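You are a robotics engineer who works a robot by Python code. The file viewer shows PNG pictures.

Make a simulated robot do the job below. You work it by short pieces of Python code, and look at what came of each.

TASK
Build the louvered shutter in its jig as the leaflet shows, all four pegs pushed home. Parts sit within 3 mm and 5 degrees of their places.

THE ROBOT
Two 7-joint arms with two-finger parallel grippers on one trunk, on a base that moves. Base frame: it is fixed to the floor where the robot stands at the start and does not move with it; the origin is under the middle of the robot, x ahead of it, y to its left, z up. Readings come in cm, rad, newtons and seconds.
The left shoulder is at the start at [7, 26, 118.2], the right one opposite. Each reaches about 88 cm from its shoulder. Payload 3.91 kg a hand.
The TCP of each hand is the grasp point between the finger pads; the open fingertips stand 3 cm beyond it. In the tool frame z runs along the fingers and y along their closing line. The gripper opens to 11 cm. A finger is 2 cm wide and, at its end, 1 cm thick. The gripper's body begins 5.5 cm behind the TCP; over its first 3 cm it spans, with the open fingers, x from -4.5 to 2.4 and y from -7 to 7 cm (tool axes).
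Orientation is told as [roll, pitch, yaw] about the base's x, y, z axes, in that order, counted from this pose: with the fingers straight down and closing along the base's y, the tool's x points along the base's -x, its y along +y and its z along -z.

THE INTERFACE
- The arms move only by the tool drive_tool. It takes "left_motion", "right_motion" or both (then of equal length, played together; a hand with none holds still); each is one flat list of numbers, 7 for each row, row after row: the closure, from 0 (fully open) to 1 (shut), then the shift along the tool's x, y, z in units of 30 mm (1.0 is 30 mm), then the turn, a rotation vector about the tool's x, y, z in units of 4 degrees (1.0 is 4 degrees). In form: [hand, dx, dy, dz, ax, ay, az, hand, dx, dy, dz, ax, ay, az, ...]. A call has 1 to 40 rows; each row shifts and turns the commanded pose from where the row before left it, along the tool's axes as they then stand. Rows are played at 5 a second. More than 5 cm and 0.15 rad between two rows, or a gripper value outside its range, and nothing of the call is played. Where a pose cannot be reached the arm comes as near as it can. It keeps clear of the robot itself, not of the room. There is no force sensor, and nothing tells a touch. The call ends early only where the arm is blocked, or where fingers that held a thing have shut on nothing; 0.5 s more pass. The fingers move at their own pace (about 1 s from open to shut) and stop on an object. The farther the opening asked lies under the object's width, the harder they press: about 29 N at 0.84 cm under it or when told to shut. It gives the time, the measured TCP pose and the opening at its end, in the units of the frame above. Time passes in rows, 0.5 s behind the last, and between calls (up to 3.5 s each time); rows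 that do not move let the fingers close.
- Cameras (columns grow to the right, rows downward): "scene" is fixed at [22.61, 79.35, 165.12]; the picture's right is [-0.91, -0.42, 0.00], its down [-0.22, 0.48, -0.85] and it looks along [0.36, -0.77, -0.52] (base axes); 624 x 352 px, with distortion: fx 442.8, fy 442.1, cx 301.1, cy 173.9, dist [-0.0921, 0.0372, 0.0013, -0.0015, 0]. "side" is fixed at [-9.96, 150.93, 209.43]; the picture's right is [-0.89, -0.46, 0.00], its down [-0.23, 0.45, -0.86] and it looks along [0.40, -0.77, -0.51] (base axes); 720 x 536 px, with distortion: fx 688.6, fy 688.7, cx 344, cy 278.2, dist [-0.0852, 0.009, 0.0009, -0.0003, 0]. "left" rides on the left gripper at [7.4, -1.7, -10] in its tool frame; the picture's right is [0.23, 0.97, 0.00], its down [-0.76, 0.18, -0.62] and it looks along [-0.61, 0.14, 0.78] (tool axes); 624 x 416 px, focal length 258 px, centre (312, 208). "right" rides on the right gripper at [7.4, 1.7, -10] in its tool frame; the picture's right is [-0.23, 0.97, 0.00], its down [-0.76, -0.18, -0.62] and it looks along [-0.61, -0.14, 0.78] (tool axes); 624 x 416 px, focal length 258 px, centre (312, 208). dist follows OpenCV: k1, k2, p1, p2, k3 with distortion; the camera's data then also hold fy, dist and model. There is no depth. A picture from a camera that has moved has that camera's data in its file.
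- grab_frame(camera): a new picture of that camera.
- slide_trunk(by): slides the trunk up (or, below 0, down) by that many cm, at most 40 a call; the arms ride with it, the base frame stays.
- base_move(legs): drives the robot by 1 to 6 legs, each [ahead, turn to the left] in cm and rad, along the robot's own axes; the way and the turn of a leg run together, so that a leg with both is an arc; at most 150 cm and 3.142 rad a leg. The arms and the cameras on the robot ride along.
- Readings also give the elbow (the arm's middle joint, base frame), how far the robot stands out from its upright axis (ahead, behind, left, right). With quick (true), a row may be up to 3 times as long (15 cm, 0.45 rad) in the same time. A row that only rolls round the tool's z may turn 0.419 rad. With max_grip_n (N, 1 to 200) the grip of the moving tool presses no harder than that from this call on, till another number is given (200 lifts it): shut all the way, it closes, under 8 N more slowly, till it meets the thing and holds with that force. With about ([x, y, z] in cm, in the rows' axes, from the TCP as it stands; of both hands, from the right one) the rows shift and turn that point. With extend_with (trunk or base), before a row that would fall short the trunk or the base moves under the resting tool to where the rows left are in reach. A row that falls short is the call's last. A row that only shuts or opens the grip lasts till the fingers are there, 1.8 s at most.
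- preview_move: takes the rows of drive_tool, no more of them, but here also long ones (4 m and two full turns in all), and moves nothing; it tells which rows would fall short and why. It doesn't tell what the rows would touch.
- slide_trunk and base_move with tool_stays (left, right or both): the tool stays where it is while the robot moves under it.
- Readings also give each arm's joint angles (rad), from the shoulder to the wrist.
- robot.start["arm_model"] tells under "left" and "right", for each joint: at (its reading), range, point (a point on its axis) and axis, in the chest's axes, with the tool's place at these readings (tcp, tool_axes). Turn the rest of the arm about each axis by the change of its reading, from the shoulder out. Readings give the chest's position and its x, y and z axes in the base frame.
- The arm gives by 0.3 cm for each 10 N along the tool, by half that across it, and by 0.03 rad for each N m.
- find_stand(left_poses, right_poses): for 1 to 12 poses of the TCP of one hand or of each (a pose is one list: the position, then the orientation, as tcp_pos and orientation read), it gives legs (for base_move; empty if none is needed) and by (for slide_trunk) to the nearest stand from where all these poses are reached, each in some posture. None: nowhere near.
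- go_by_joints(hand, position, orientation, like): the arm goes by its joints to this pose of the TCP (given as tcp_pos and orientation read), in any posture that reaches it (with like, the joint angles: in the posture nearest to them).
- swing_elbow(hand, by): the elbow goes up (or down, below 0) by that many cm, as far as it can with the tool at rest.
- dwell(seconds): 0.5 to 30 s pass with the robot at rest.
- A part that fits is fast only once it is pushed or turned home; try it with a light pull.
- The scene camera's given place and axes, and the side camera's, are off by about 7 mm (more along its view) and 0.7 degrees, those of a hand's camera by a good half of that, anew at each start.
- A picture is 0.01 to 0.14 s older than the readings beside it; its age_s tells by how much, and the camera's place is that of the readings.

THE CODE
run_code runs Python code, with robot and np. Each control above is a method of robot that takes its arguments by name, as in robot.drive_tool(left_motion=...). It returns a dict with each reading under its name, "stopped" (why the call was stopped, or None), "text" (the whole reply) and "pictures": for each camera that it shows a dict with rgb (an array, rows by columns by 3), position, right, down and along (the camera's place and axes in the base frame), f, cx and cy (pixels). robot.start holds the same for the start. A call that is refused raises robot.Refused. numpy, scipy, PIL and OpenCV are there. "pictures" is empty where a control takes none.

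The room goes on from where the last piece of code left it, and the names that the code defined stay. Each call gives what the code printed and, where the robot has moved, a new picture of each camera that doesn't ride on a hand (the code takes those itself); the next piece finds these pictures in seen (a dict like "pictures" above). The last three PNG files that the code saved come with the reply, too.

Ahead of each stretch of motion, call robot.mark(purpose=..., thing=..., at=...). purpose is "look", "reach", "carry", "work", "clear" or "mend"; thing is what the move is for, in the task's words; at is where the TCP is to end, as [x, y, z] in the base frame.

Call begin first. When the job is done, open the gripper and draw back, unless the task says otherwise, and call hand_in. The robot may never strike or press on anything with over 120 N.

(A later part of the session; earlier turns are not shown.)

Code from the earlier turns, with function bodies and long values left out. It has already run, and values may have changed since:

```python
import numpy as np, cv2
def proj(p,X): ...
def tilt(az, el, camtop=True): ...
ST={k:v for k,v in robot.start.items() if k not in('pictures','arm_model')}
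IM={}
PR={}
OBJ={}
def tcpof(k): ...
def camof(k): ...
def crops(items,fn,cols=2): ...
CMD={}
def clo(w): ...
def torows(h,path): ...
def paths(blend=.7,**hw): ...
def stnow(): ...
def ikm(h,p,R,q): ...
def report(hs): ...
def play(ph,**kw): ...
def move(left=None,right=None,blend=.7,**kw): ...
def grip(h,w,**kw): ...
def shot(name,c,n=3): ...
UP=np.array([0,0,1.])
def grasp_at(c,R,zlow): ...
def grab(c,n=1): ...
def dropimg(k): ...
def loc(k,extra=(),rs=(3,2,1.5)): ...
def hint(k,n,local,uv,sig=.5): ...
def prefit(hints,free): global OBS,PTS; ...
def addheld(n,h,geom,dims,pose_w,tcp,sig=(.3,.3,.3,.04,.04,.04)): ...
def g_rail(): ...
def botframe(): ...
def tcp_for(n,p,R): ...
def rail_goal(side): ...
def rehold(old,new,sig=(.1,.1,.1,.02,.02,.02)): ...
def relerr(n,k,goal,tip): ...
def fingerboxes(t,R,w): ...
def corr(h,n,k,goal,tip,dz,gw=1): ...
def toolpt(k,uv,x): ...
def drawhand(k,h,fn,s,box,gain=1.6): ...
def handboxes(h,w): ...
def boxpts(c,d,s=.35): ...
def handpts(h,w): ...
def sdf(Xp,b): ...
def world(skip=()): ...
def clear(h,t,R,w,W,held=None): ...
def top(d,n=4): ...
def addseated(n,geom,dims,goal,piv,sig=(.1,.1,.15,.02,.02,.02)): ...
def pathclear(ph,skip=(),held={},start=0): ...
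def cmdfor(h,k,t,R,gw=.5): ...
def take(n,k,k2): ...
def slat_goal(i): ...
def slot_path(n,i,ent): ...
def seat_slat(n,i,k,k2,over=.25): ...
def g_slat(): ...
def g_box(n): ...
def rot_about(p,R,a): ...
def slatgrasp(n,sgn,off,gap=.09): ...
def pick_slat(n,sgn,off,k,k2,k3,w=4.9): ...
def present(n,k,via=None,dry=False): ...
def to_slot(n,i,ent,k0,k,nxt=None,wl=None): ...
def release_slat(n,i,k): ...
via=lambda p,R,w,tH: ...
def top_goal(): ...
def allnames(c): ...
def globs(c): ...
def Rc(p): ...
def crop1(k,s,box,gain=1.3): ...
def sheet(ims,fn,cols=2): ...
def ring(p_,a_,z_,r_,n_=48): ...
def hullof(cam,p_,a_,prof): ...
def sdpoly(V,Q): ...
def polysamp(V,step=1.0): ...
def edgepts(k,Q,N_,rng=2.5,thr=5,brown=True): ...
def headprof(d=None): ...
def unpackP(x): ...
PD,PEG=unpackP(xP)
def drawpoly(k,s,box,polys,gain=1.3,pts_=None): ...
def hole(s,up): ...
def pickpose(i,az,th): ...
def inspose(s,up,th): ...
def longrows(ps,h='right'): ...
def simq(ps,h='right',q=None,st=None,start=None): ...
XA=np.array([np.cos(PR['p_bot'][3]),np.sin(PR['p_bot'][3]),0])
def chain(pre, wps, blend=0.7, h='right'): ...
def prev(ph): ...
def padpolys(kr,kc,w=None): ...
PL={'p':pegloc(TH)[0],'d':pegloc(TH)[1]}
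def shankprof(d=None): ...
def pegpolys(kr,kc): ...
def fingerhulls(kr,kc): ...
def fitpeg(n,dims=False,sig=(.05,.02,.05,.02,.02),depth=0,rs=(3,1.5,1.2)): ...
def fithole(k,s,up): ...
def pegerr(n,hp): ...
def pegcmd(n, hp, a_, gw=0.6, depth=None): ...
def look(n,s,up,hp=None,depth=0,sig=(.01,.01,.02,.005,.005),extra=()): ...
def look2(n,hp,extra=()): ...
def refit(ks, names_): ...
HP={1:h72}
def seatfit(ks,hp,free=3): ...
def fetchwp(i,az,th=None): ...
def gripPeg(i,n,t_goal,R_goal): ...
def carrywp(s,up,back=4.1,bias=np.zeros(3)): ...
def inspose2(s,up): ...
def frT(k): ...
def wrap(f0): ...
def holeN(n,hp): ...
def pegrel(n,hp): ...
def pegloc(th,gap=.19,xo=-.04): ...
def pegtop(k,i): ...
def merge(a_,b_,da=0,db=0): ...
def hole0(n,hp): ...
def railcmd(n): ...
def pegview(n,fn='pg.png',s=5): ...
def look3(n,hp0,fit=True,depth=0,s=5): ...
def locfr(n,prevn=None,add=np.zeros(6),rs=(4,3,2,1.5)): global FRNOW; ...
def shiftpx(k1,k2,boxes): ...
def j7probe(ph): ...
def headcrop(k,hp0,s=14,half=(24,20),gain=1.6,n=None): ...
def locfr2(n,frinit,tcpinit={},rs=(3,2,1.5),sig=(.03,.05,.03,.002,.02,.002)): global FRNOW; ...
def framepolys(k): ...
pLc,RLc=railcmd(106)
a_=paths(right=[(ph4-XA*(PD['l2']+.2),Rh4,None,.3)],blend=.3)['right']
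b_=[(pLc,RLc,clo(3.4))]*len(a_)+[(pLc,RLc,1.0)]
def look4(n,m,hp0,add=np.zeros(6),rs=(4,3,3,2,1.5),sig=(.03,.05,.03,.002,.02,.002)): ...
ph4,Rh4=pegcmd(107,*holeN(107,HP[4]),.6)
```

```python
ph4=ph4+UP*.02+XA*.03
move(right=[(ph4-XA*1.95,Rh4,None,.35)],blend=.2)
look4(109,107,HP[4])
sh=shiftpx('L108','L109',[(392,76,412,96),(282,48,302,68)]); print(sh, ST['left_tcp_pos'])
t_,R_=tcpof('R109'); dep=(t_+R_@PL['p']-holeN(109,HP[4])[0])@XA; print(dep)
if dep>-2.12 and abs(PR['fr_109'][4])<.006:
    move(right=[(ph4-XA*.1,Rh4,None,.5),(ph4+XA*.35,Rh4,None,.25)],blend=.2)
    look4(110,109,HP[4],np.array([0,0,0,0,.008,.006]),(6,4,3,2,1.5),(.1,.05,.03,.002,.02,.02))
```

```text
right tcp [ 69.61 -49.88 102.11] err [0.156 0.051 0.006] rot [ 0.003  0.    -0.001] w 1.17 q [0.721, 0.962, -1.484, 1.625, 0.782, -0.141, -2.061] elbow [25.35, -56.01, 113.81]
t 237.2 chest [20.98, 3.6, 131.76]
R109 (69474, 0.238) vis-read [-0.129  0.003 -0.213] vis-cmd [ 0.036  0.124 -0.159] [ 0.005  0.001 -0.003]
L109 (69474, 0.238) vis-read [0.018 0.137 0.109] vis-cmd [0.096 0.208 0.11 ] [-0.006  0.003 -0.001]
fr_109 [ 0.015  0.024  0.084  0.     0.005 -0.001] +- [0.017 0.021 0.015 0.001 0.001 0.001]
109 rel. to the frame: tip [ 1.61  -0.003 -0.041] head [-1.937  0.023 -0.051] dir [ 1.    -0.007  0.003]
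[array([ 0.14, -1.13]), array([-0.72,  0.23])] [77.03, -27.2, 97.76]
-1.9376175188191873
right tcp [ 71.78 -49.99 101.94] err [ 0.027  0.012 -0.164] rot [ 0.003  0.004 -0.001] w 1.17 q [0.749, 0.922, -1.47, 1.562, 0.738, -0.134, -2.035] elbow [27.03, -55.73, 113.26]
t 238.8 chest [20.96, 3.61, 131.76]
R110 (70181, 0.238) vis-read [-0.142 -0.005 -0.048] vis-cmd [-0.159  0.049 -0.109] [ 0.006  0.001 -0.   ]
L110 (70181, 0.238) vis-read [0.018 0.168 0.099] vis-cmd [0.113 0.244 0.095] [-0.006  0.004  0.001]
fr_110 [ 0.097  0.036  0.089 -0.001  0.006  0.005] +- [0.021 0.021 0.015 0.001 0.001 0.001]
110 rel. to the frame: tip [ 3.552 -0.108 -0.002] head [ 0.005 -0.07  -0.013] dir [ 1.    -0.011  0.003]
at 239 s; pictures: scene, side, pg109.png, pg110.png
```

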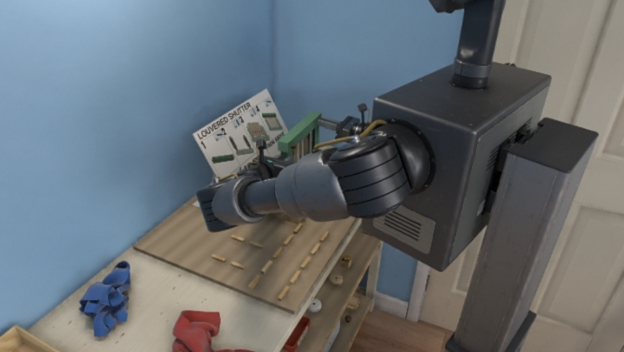

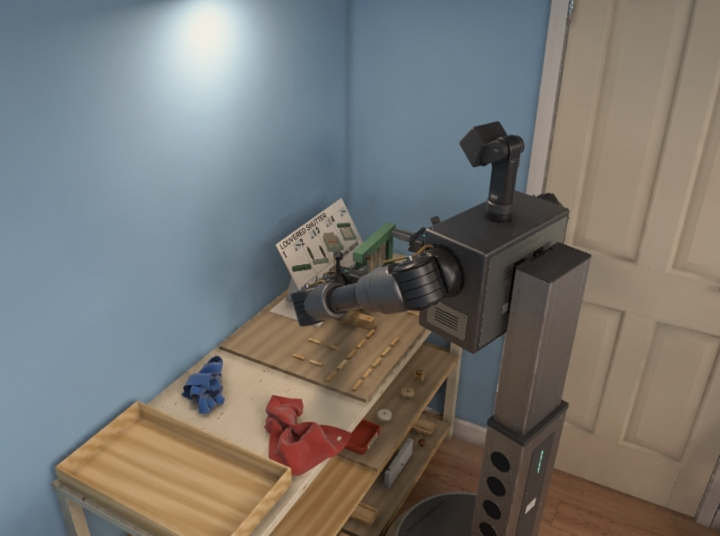

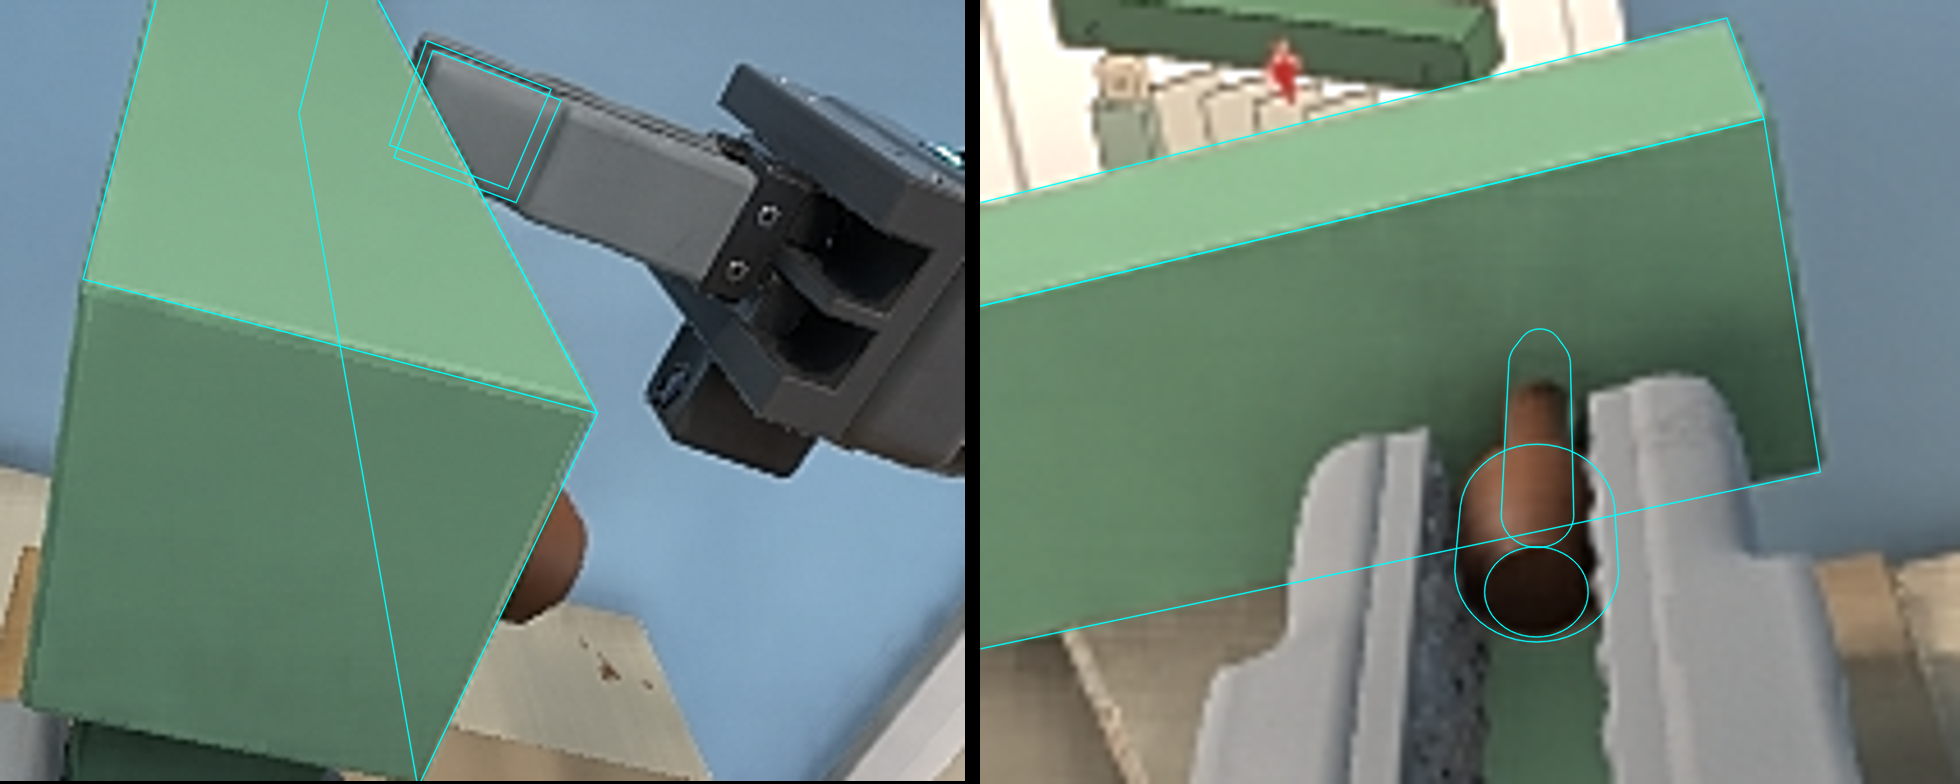

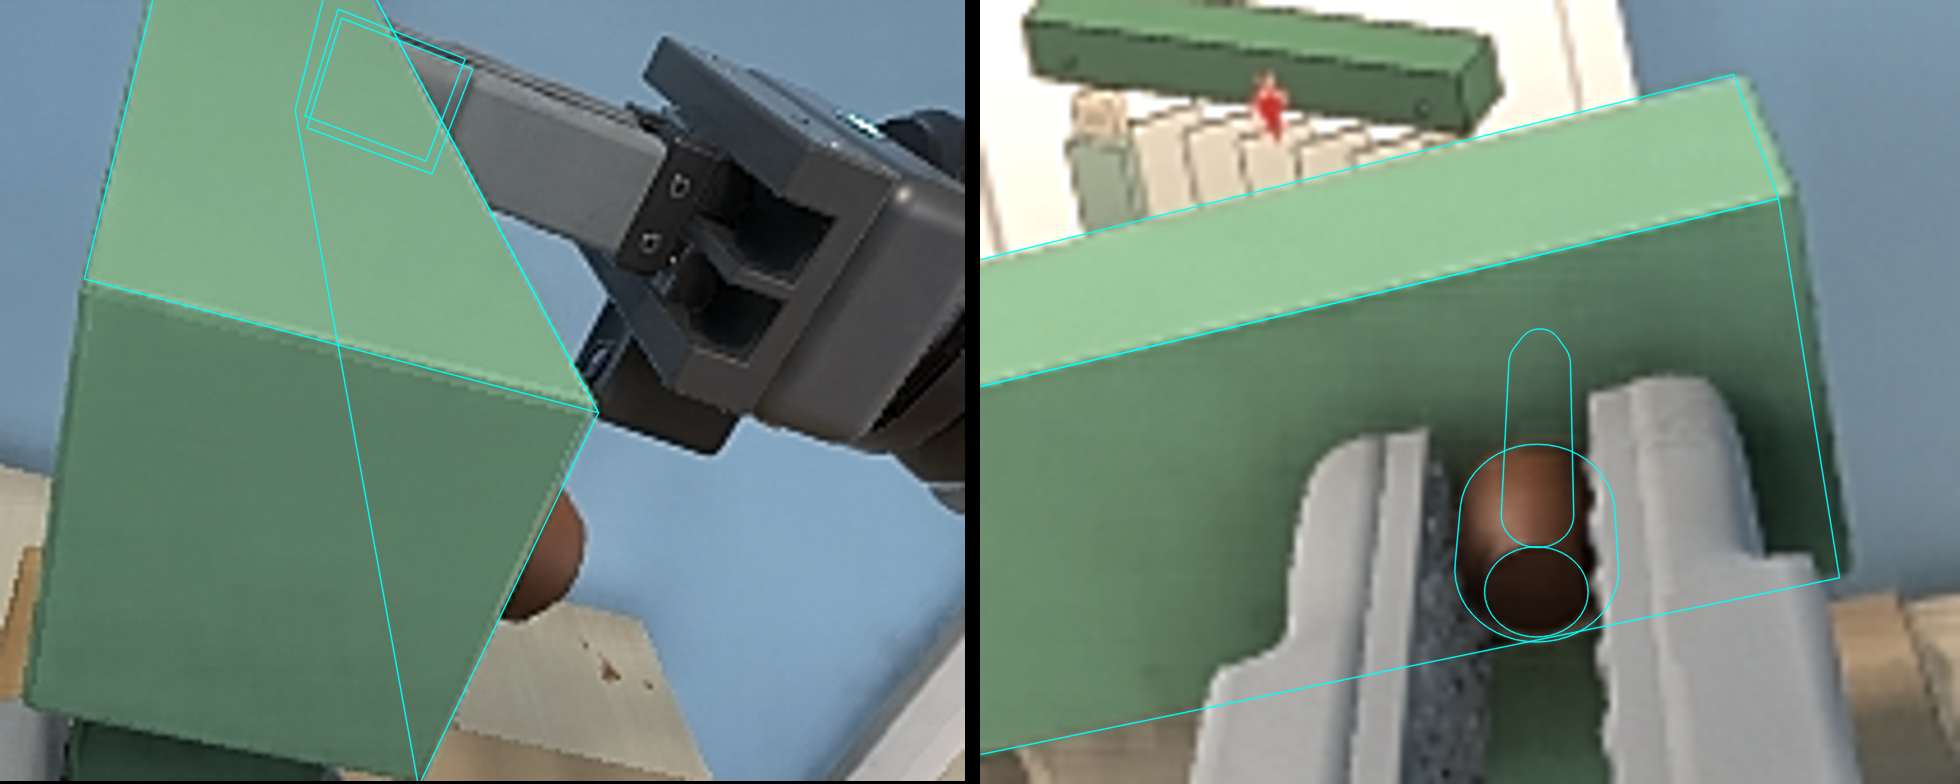

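```python
robot.mark(purpose='work',thing='peg',at=[float(x) for x in ph4+XA*.3])
move(right=[(ph4+XA*.72,Rh4,None,.2)],blend=.2)
look4(111,110,HP[4],np.array([0,0,0,0,.008,.008]),(6,4,3,2,1.5),(.2,.05,.03,.002,.03,.03))
crops([('R111',1.6,(0,0,624,416),False,1.2),('L111',1.6,(0,0,624,416),False,1.2)],'a111.png',2)
```

```text
right tcp [ 71.92 -50.03 102.14] err [-0.202 -0.017  0.036] rot [ 0.003  0.003 -0.   ] w 1.17 q [0.752, 0.918, -1.468, 1.557, 0.735, -0.134, -2.033] elbow [27.09, -55.43, 113.38]
t 239.6 chest [20.92, 3.62, 131.76]
R111 (70923, 0.238) vis-read [-0.169 -0.055 -0.172] vis-cmd [-0.377  0.025 -0.071] [0.005 0.002 0.   ]
L111 (70923, 0.238) vis-read [0.011 0.182 0.089] vis-cmd [0.147 0.27  0.121] [-0.006  0.009  0.002]
fr_111 [ 0.133  0.055  0.119 -0.001  0.011  0.011] +- [0.021 0.021 0.015 0.001 0.001 0.001]
111 rel. to the frame: tip [ 3.532 -0.172  0.006] head [-0.015 -0.116 -0.02 ] dir [ 1.    -0.016  0.007]
at 240 s; pictures: scene, side, pg111.png, a111.png
```

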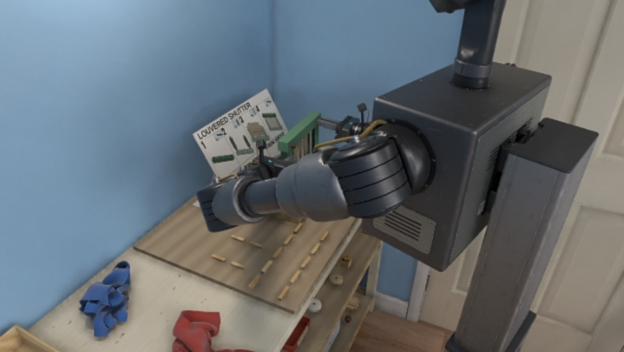

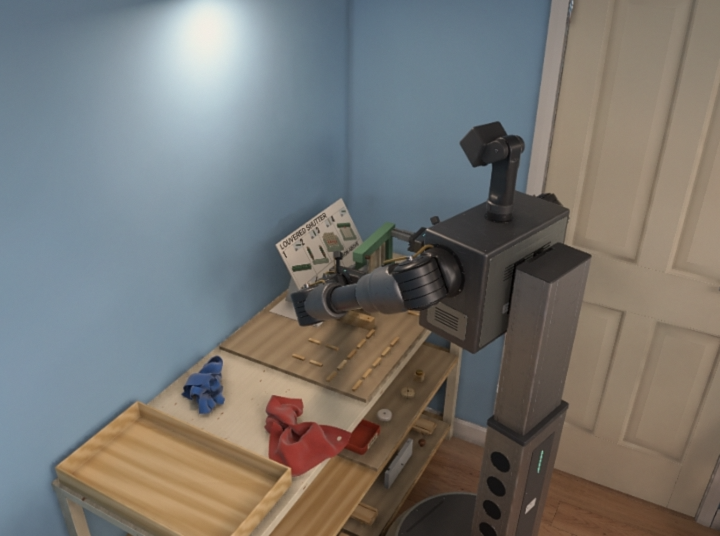

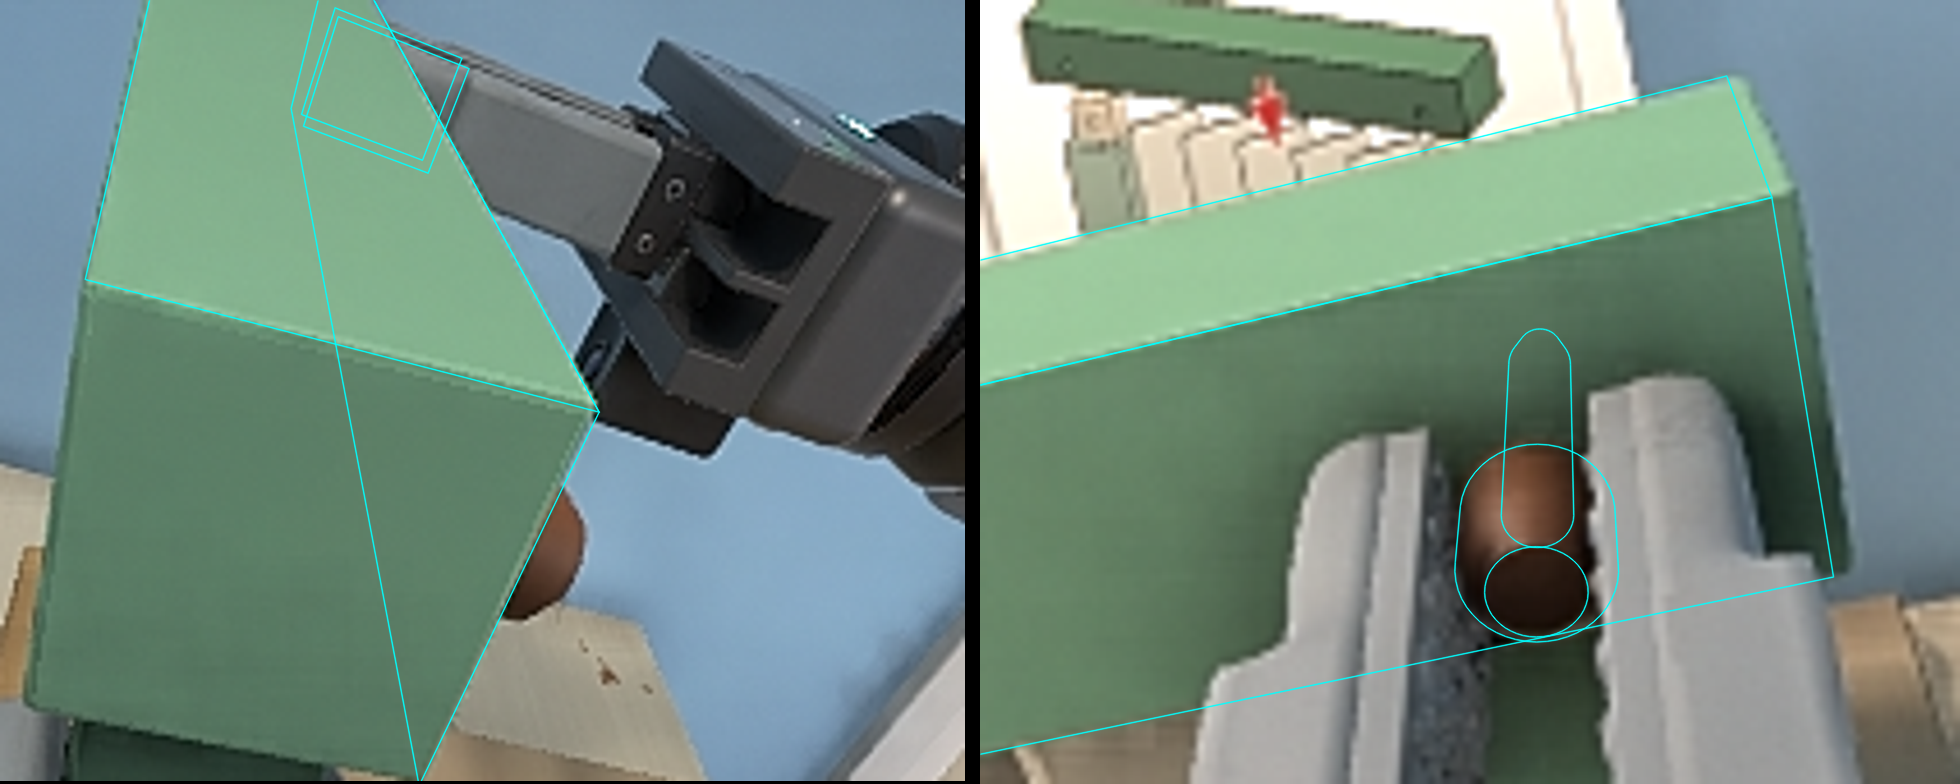

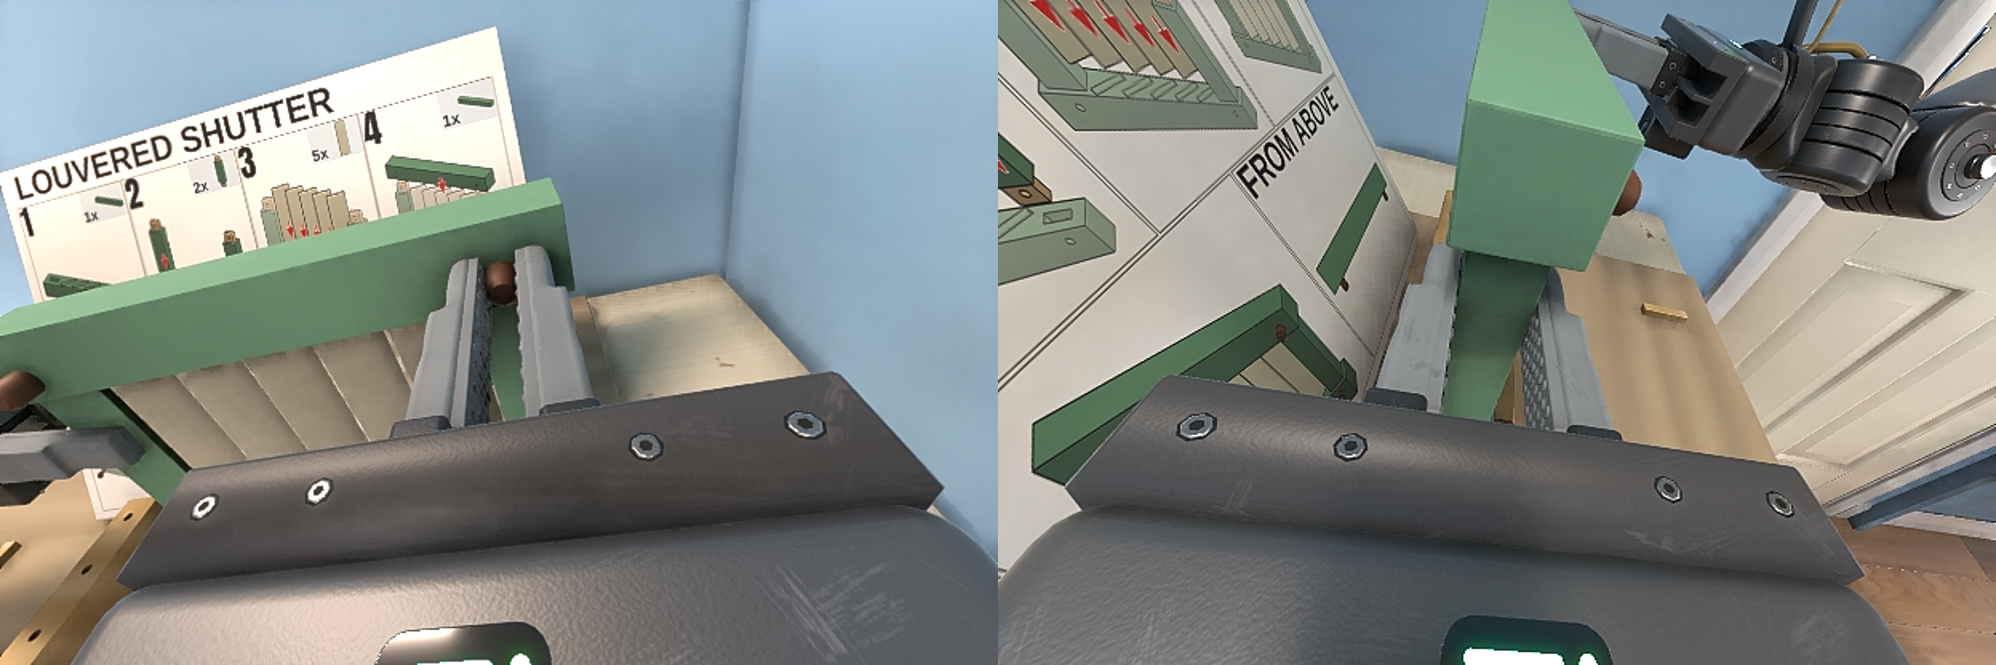

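```python
robot.mark(purpose='clear',thing='peg',at=[float(x) for x in ph4+XA*.22])
move(right=[(ph4+XA*.22,Rh4,None,.25)],blend=.2)
look4(112,110,HP[4],np.array([0,0,0,0,-.002,-.002]),(6,4,3,2,1.5),(.1,.05,.03,.002,.02,.02))
print(shiftpx('R111','R112',[(338,120,362,142)]),shiftpx('R111','R110',[(338,120,362,142)]))
for k in ('L107','L109','L110','L112'): print(k,shiftpx('L111',k,[(392,76,412,96),(282,48,302,68),(412,25,470,85)]))
```

```text
right tcp [ 71.71 -49.9  102.07] err [ 0.087  0.098 -0.034] rot [ 0.002  0.002 -0.007] w 1.17 q [0.745, 0.922, -1.468, 1.566, 0.744, -0.138, -2.04] elbow [26.52, -55.66, 113.22]
t 240.5 chest [20.97, 3.61, 131.75]
R112 (71658, 0.238) vis-read [-0.197 -0.12  -0.128] vis-cmd [-0.202 -0.003 -0.119] [ 0.005  0.001 -0.005]
L112 (71658, 0.238) vis-read [0.035 0.252 0.049] vis-cmd [0.004 0.208 0.108] [-0.003  0.001 -0.005]
fr_112 [ 0.037  0.016  0.096 -0.     0.001  0.005] +- [0.02  0.021 0.015 0.001 0.001 0.001]
112 rel. to the frame: tip [ 3.512 -0.163 -0.019] head [-0.035 -0.109 -0.017] dir [ 1.    -0.015 -0.001]
[array([0.3, 0.4])] [array([0.05, 0.49])]
L107 [array([-4.03, -9.43]), array([ 0.4 , -0.27]), None]
L109 [None, array([-0.33, -0.12]), None]
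L110 [array([ 0.2 , -0.14]), array([-0.08, -0.22]), array([ 1.02, -0.55])]
L112 [array([-0.15, -0.77]), array([0.46, 0.16]), array([ 0.13, -1.44])]
at 241 s; pictures: scene, side, pg112.png
```

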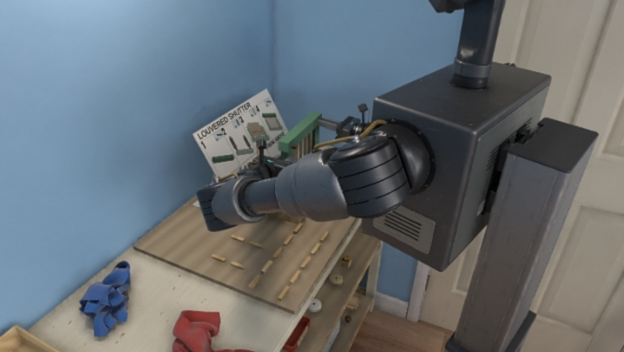

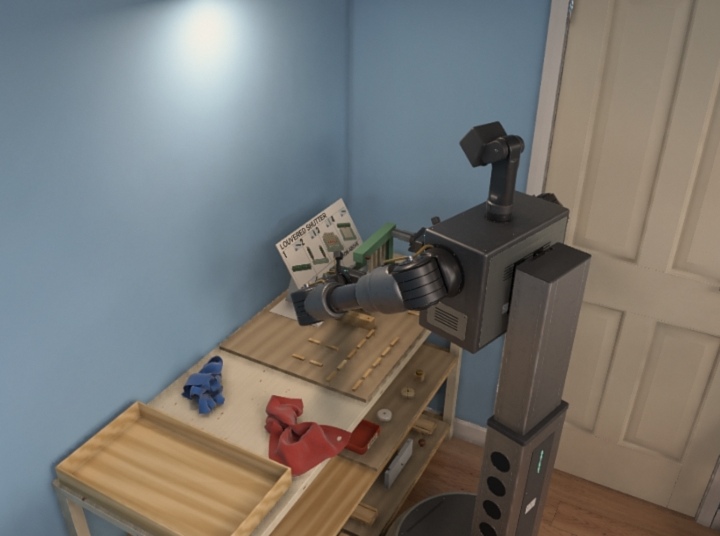

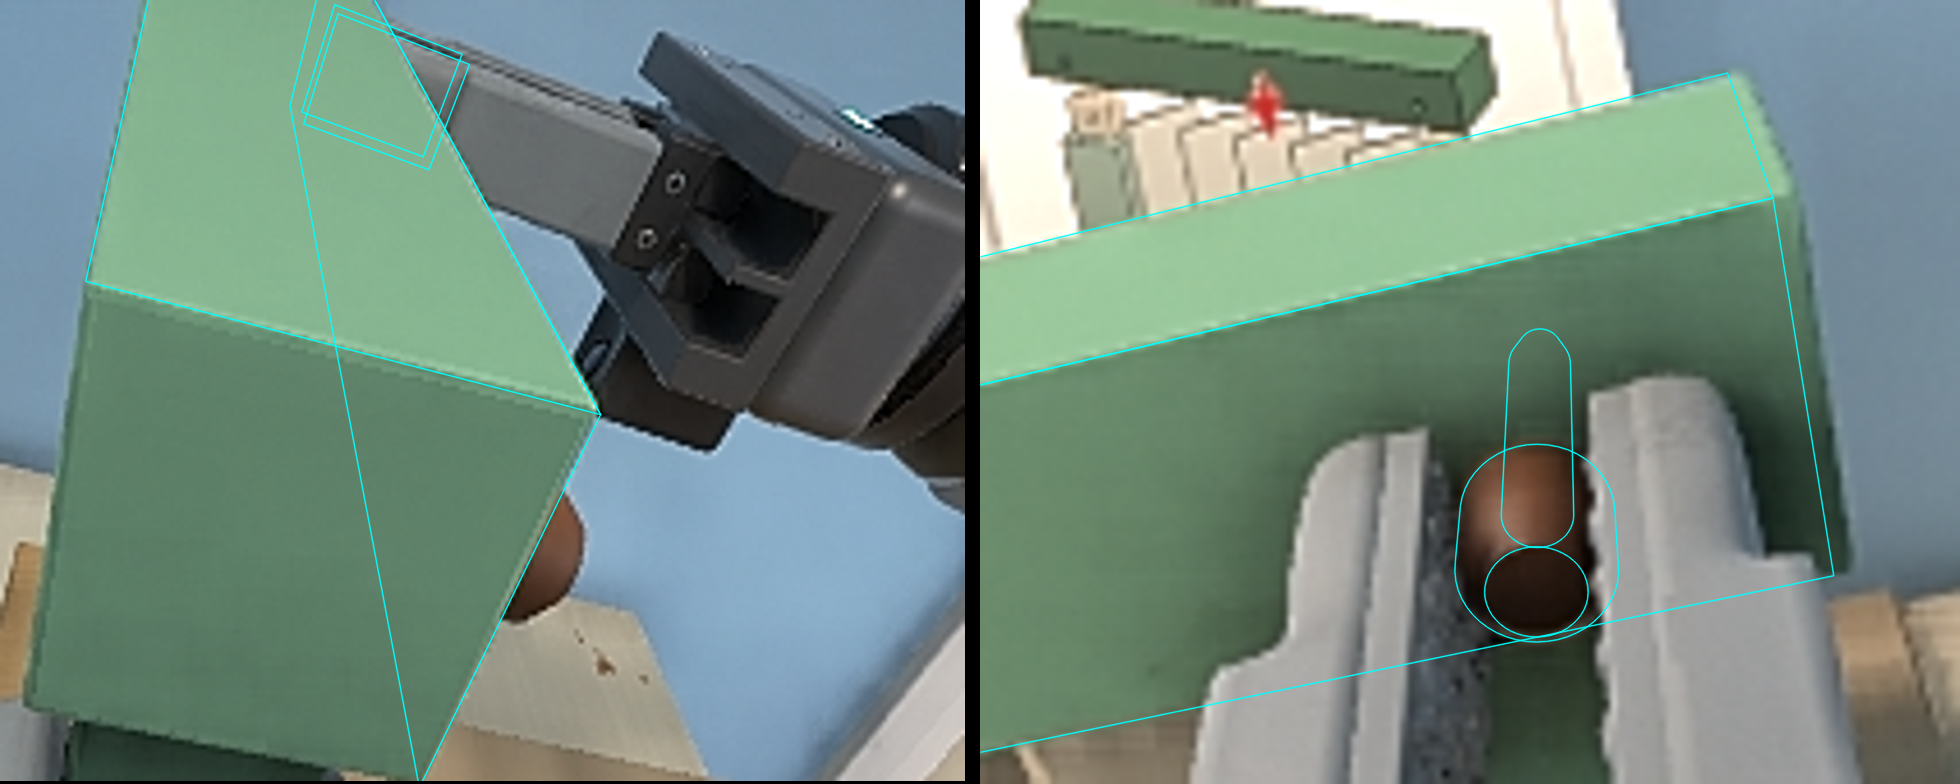

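```python
play({'right':[(*CMD['right'],clo(2.9))],'left':[(*CMD['left'],clo(4.6))]})
shot('R113','right'); shot('L113','left')
p_0,R_0=CMD['right']; pl,Rl=CMD['left']
endR=np.array([57,-40,102.5]); endL=np.array([70.5,-12,101.5])
wpR=[(p_0-XA*3.2,R_0,None,1.8),(endR,tilt(-2,8),4.5,3.5)]
wpL=[(pl-Rl[:,2]*6,Rl,None,2.5),(endL,tilt(-87,6),7,3.5)]
ph=merge(paths(right=wpR)['right'],paths(left=wpL)['left']); c_=pathclear(ph,start=2)
txt=robot.preview_move(**{h+'_motion':[float(x) for x in np.ravel(torows(h,v))] for h,v in ph.items()})['text']; print(txt); simq([w[:2] for w in wpR])
if txt.startswith('every row') and min(c_.values())>.8:
    robot.mark(purpose='clear',thing='louvered shutter',at=[float(x) for x in endR])
    play(ph)
    shot('R114','right'); shot('L114','left'); locfr2(114,np.zeros(6),{},(4,3,2,1.5),(.1,.1,.05,.005,.03,.01))
    sheet([crop1('R114',3,(0,0,624,300),1.15),crop1('L114',3,(0,0,624,300),1.15)],'end.png',1)
```

```text
right tcp [ 71.69 -49.94 102.06] err [ 0.067  0.058 -0.044] rot [ 0.003  0.    -0.007] w 2.97 q [0.745, 0.922, -1.468, 1.566, 0.744, -0.136, -2.04] elbow [26.43, -55.78, 113.51]
left tcp [ 77.01 -27.19  98.01] err [0.063 0.027 0.239] rot [-0.001 -0.001 -0.002] w 4.63 q [1.047, 0.164, -1.67, 1.07, 0.133, 0.335, -2.011] elbow [68.37, 18.47, 112.51]
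t 241.3 chest [20.97, 3.61, 131.76]
right clear [('T', (2.14, 2)), ('rR', (2.75, 2)), ('S-2', (3.63, 2)), ('S-1', (5.7, 2)), ('S0', (7.99, 2))]
left clear [('rL', (1.2, 2)), ('T', (2.04, 2)), ('pin3', (2.93, 2)), ('S2', (4.68, 2)), ('bot', (6.95, 2))]
hands apart [16.1 17.4 19.9 21.9 22.9 23.3 23.5 23.  22.5 22.4]
every row is in reach
    [ 68.4 -49.9 102.1] [ 0.6   0.97 -1.3   1.66  0.71 -0.1  -2.12] e0.000 m0.76 elb [ 23. -56. 113.] wr [ 42. -50. 100.]
    [ 57.  -40.  102.5] [ 0.18  1.07 -1.07  2.22  0.71 -0.41 -2.5 ] e0.000 m0.29 elb [ 14. -55. 112.] wr [ 31. -41. 104.]
right tcp [ 56.99 -39.88 102.49] err [-0.01  0.12 -0.01] rot [ 0.001 -0.003 -0.007] w 4.35 q [0.529, 1.103, -1.571, 2.225, 0.974, -0.429, -2.499] elbow [18.22, -57.19, 114.32]
left tcp [ 70.51 -12.07 101.38] err [ 0.01 -0.07 -0.12] rot [ 0.001  0.    -0.004] w 6.93 q [0.998, 0.628, -1.721, 1.803, 0.257, 0.028, -2.135] elbow [67.74, 36.08, 113.75]
t 243.7 chest [20.98, 3.58, 131.73]
R114 (73560, 0.238) vis-read [-0.14   0.088 -0.142] vis-cmd [-0.132  0.236 -0.153] [ 0.002 -0.005 -0.005]
L114 (73560, 0.238) vis-read [-0.01   0.094  0.022] vis-cmd [ 0.004  0.132 -0.112] [-0.     0.006 -0.006]
fr_114 [-0.064  0.025 -0.001  0.001  0.005  0.003] +- [0.011 0.01  0.01  0.001 0.001 0.001]
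at 244 s; pictures: scene, side, end.png
```

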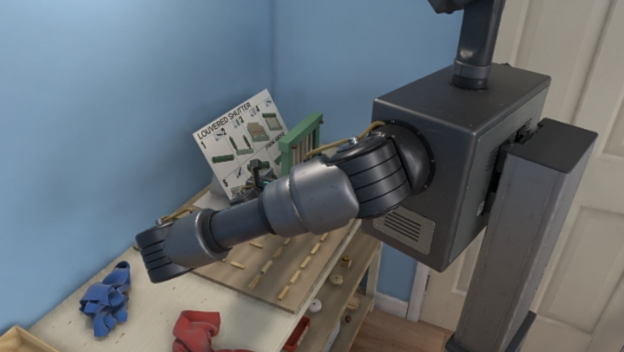

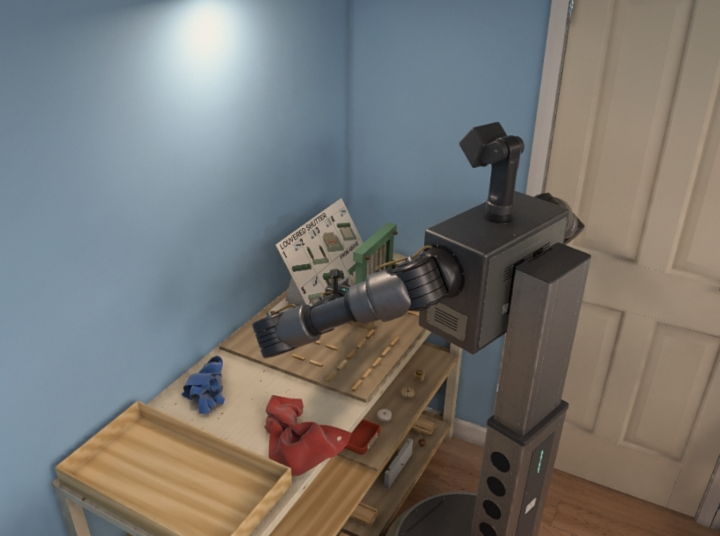

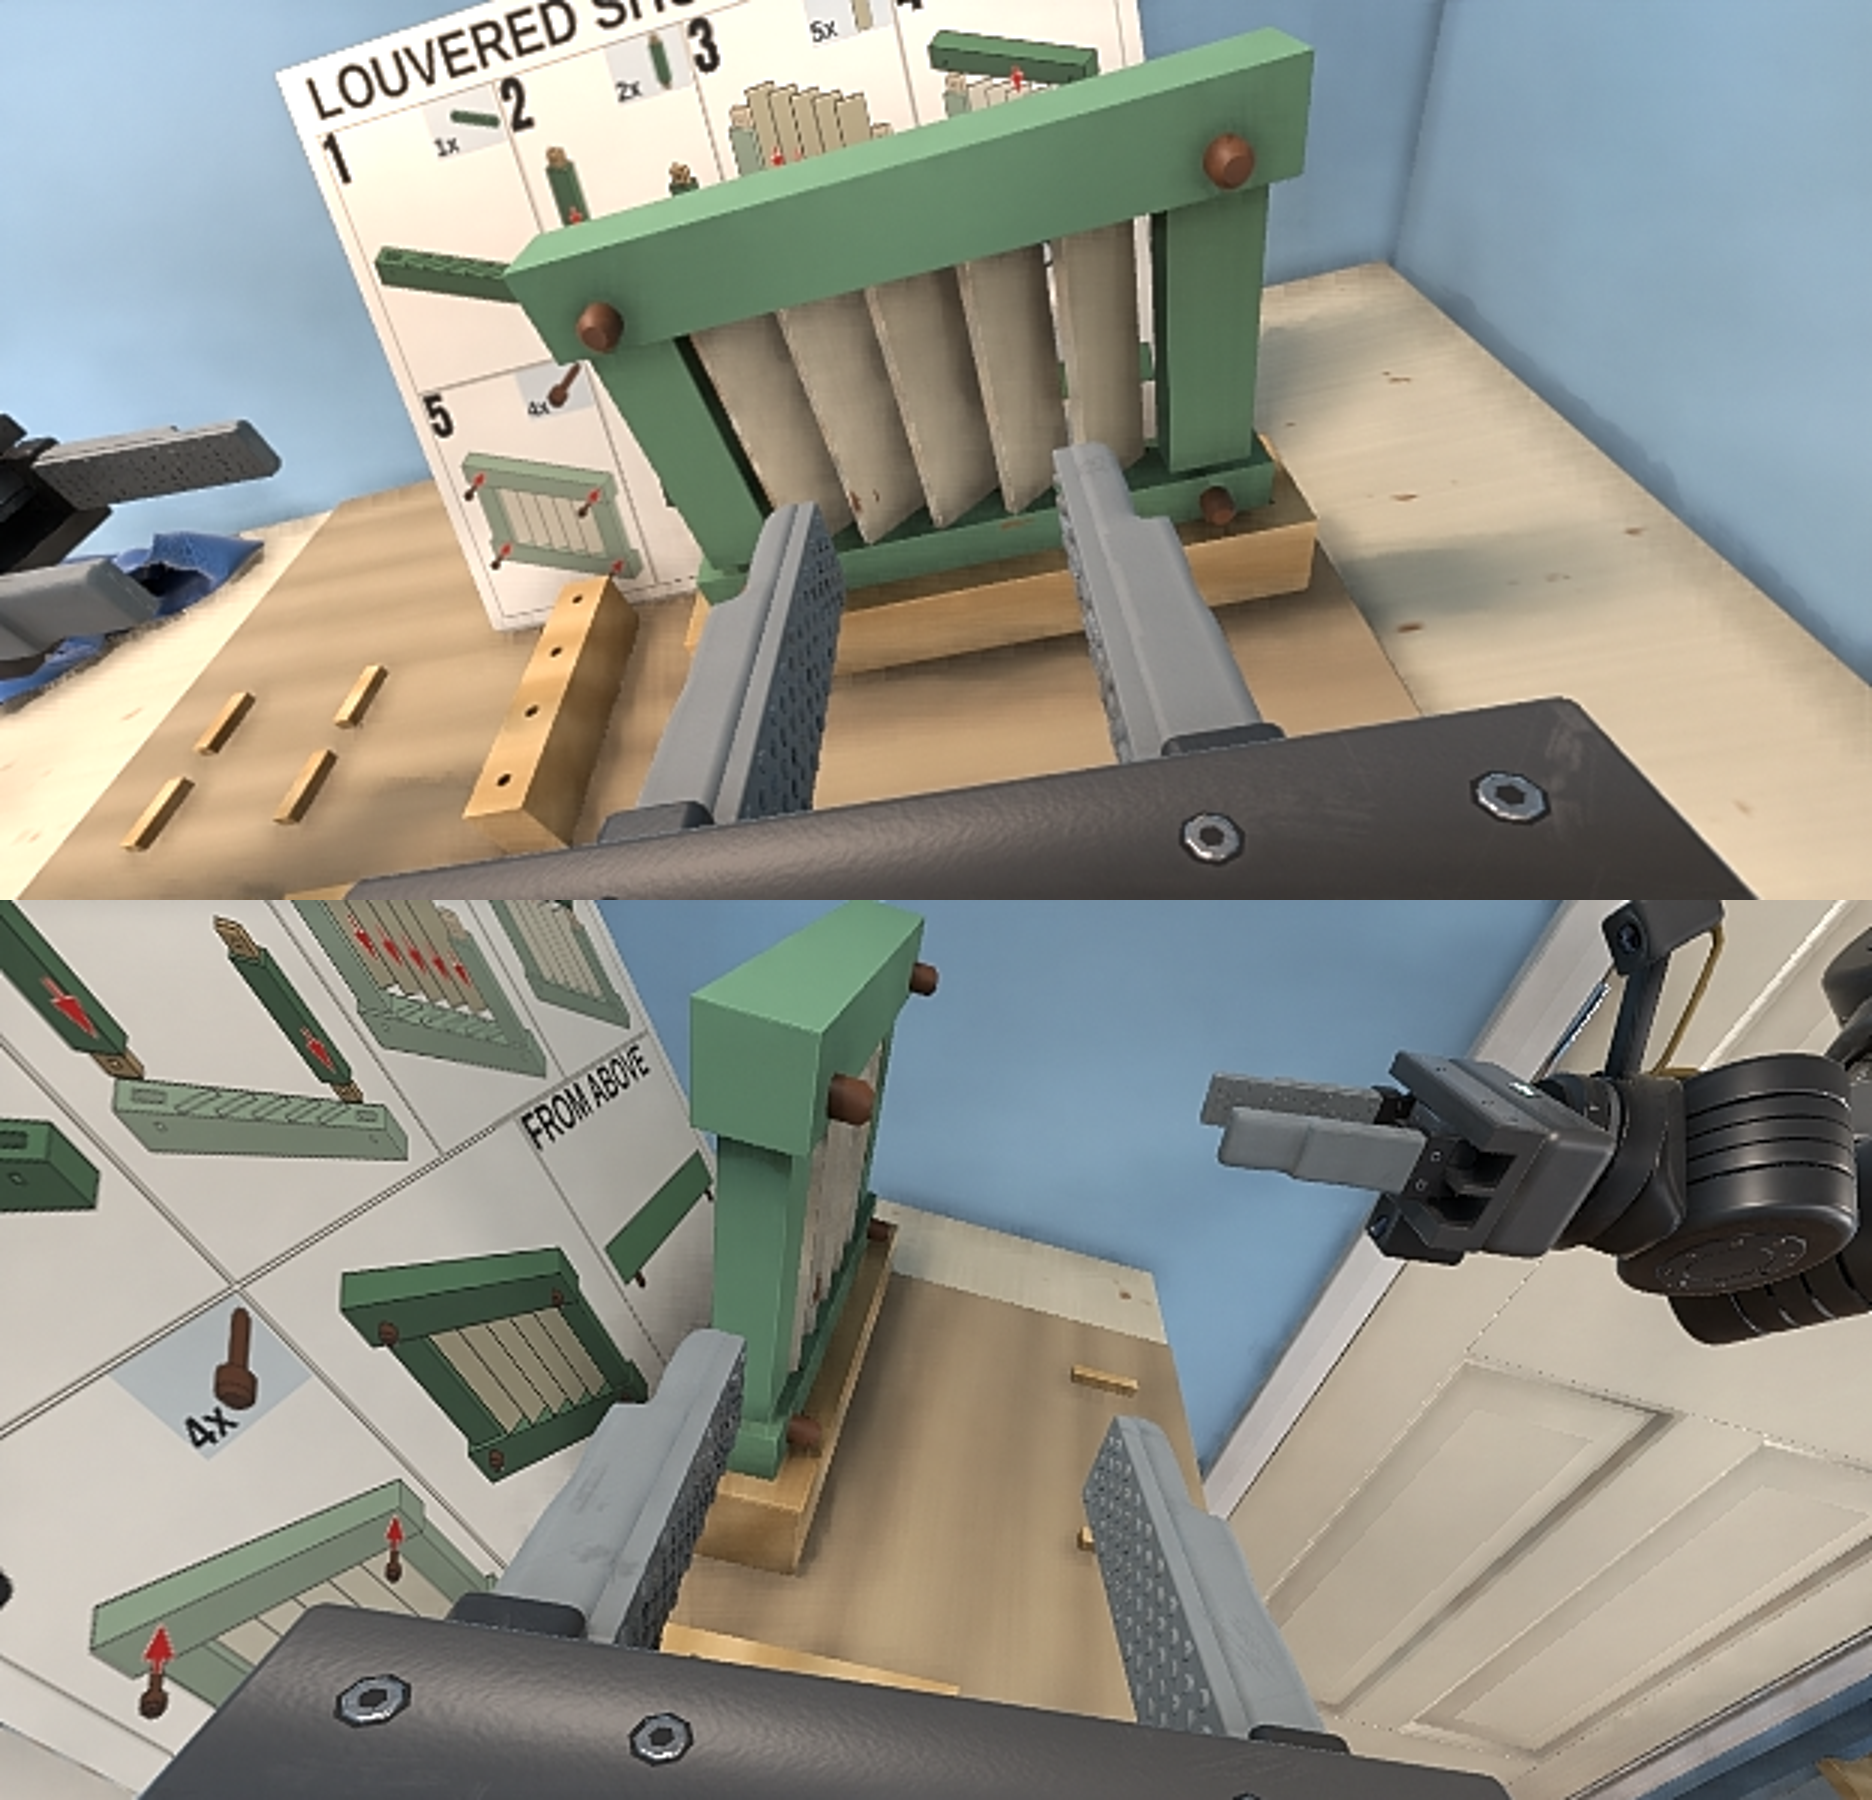

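```python
for i in (1,2,3,4): print(i,end=' '); seatfit(['R114','L114'] if i>1 else ['L114'],holeN(114,HP[i])[0])
refit(['R114','L114'],['p_rL','p_rR','p_T','p_S2','p_S1','p_S0','p_S-1','p_S-2'])
ims=[headcrop('L114',HP[i],16,(15,14)) for i in (3,4,1,2)]
ims2=[headcrop('R114',HP[i],16,(15,14)) for i in (3,4,1,2)]
sheet([a[0] for a in ims]+[a[1] for a in ims]+[a[0] for a in ims2],'heads114.png',4)
sheet([crop1('L114',9,(100,100,230,200),1.3),crop1('L114',12,(185,70,250,140),1.3)],'leaf114.png')
```

```text
1 seat ['L114'] [-0.025 -0.103  0.01 ] [55]
2 seat ['R114', 'L114'] [-0.036 -0.002 -0.06 ] [57, 38]
3 seat ['R114', 'L114'] [-0.065  0.004 -0.04 ] [71, 80]
4 seat ['R114', 'L114'] [-0.042  0.055 -0.056] [81, 51]
['R114', 'L114'] (2203, 0.177)
   p_rL [ 0.001 -0.03   0.005 -0.001 -0.002 -0.003]
   p_rR [ 0.133 -0.019 -0.032  0.    -0.009 -0.005]
   p_T [ 0.003 -0.004 -0.002 -0.001 -0.006  0.002]
   p_S2 [ 0.001  0.     0.     0.001 -0.005 -0.   ]
   p_S1 [-0.001  0.001 -0.    -0.001 -0.003 -0.   ]
   p_S0 [-0.001 -0.001 -0.     0.    -0.001  0.01 ]
   p_S-1 [-0.002 -0.001  0.     0.     0.002  0.002]
   p_S-2 [ 0.002 -0.003  0.    -0.    -0.004  0.006]
at 244 s; pictures: heads114.png
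```

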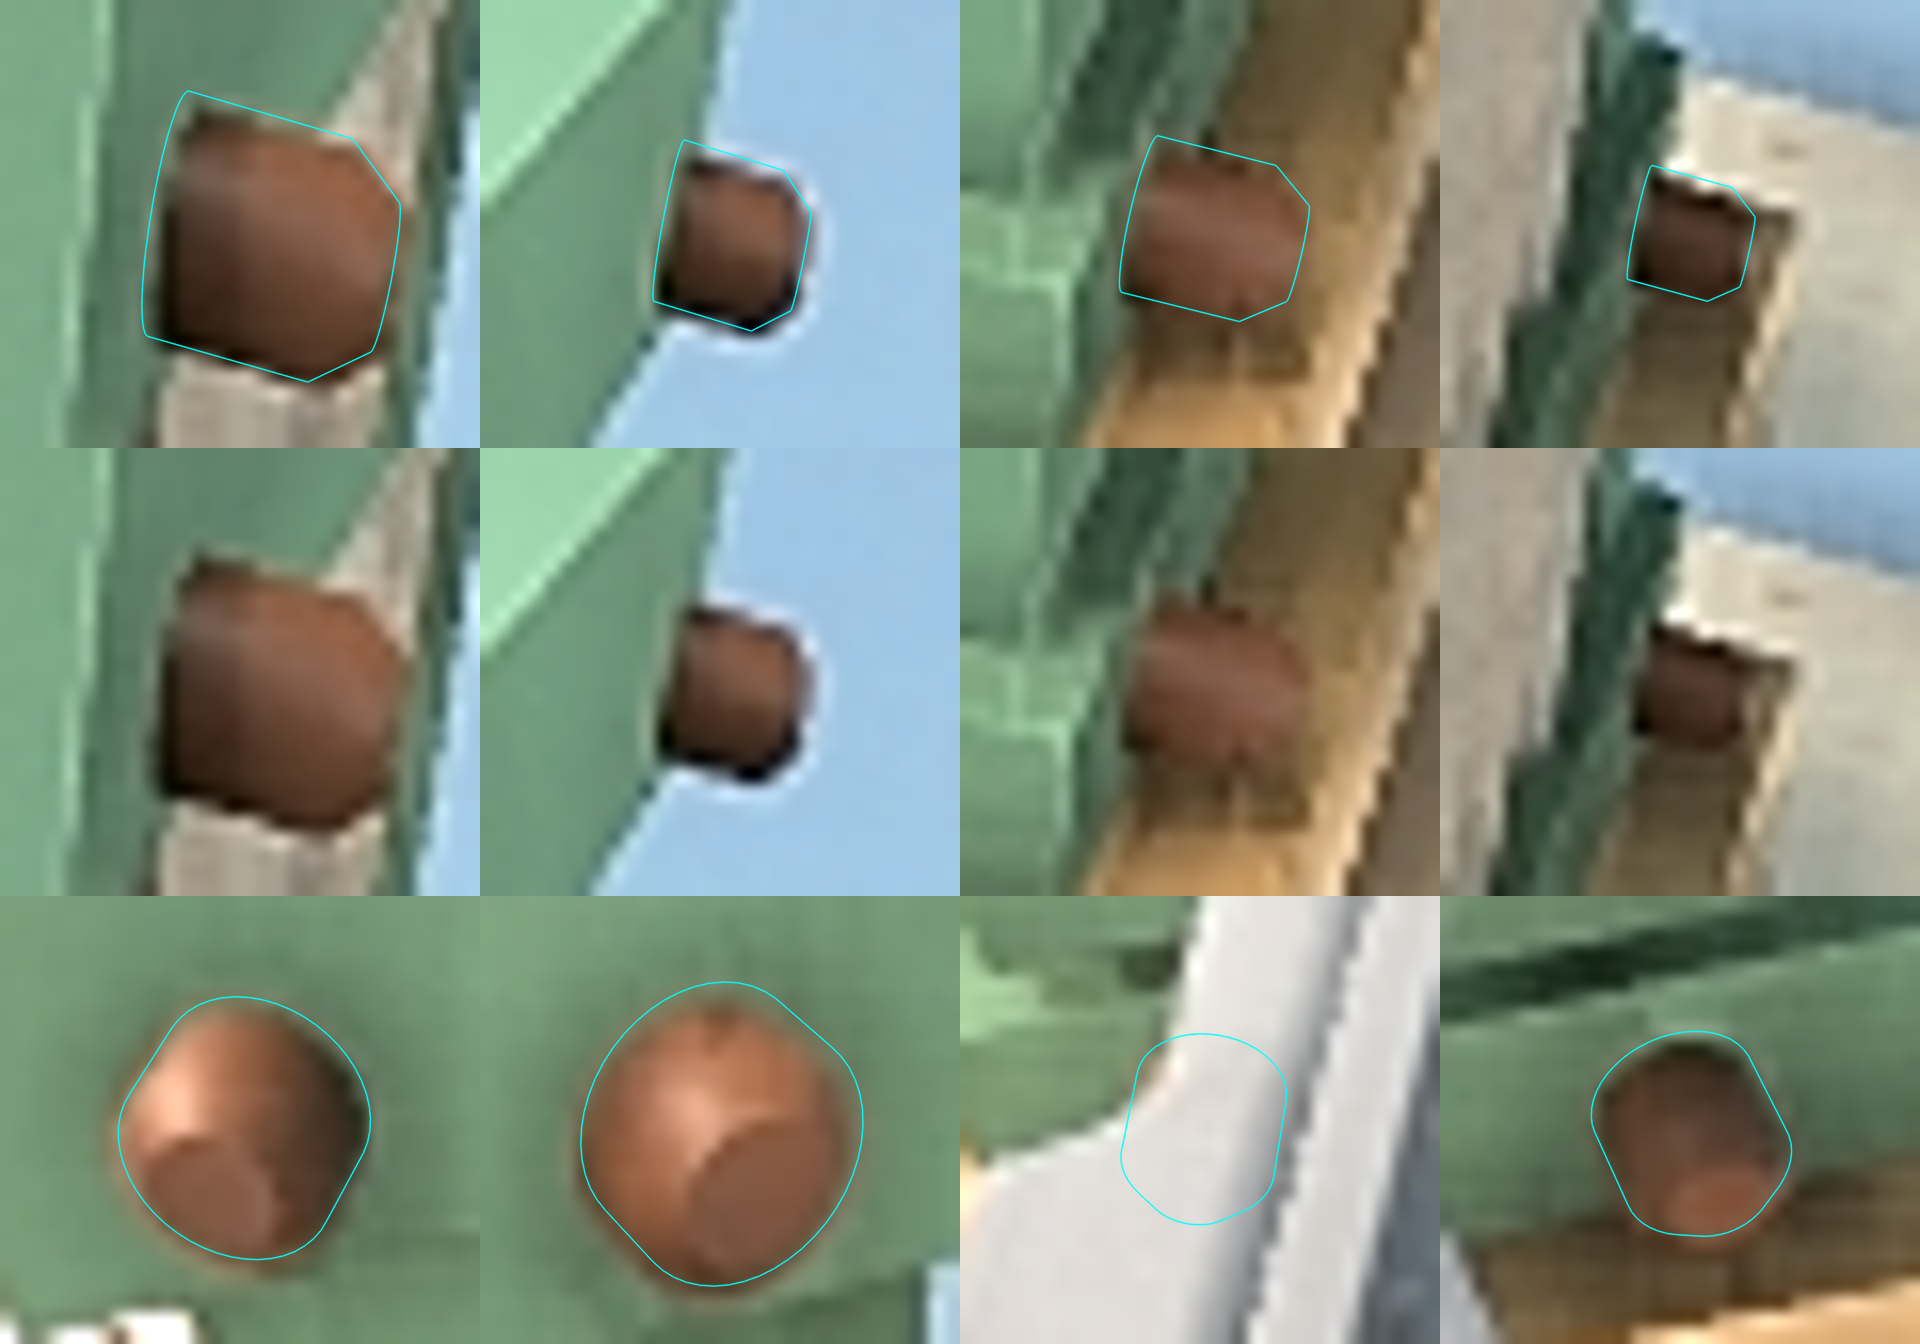

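Request:
hand_in()

```text
Handed in.
```

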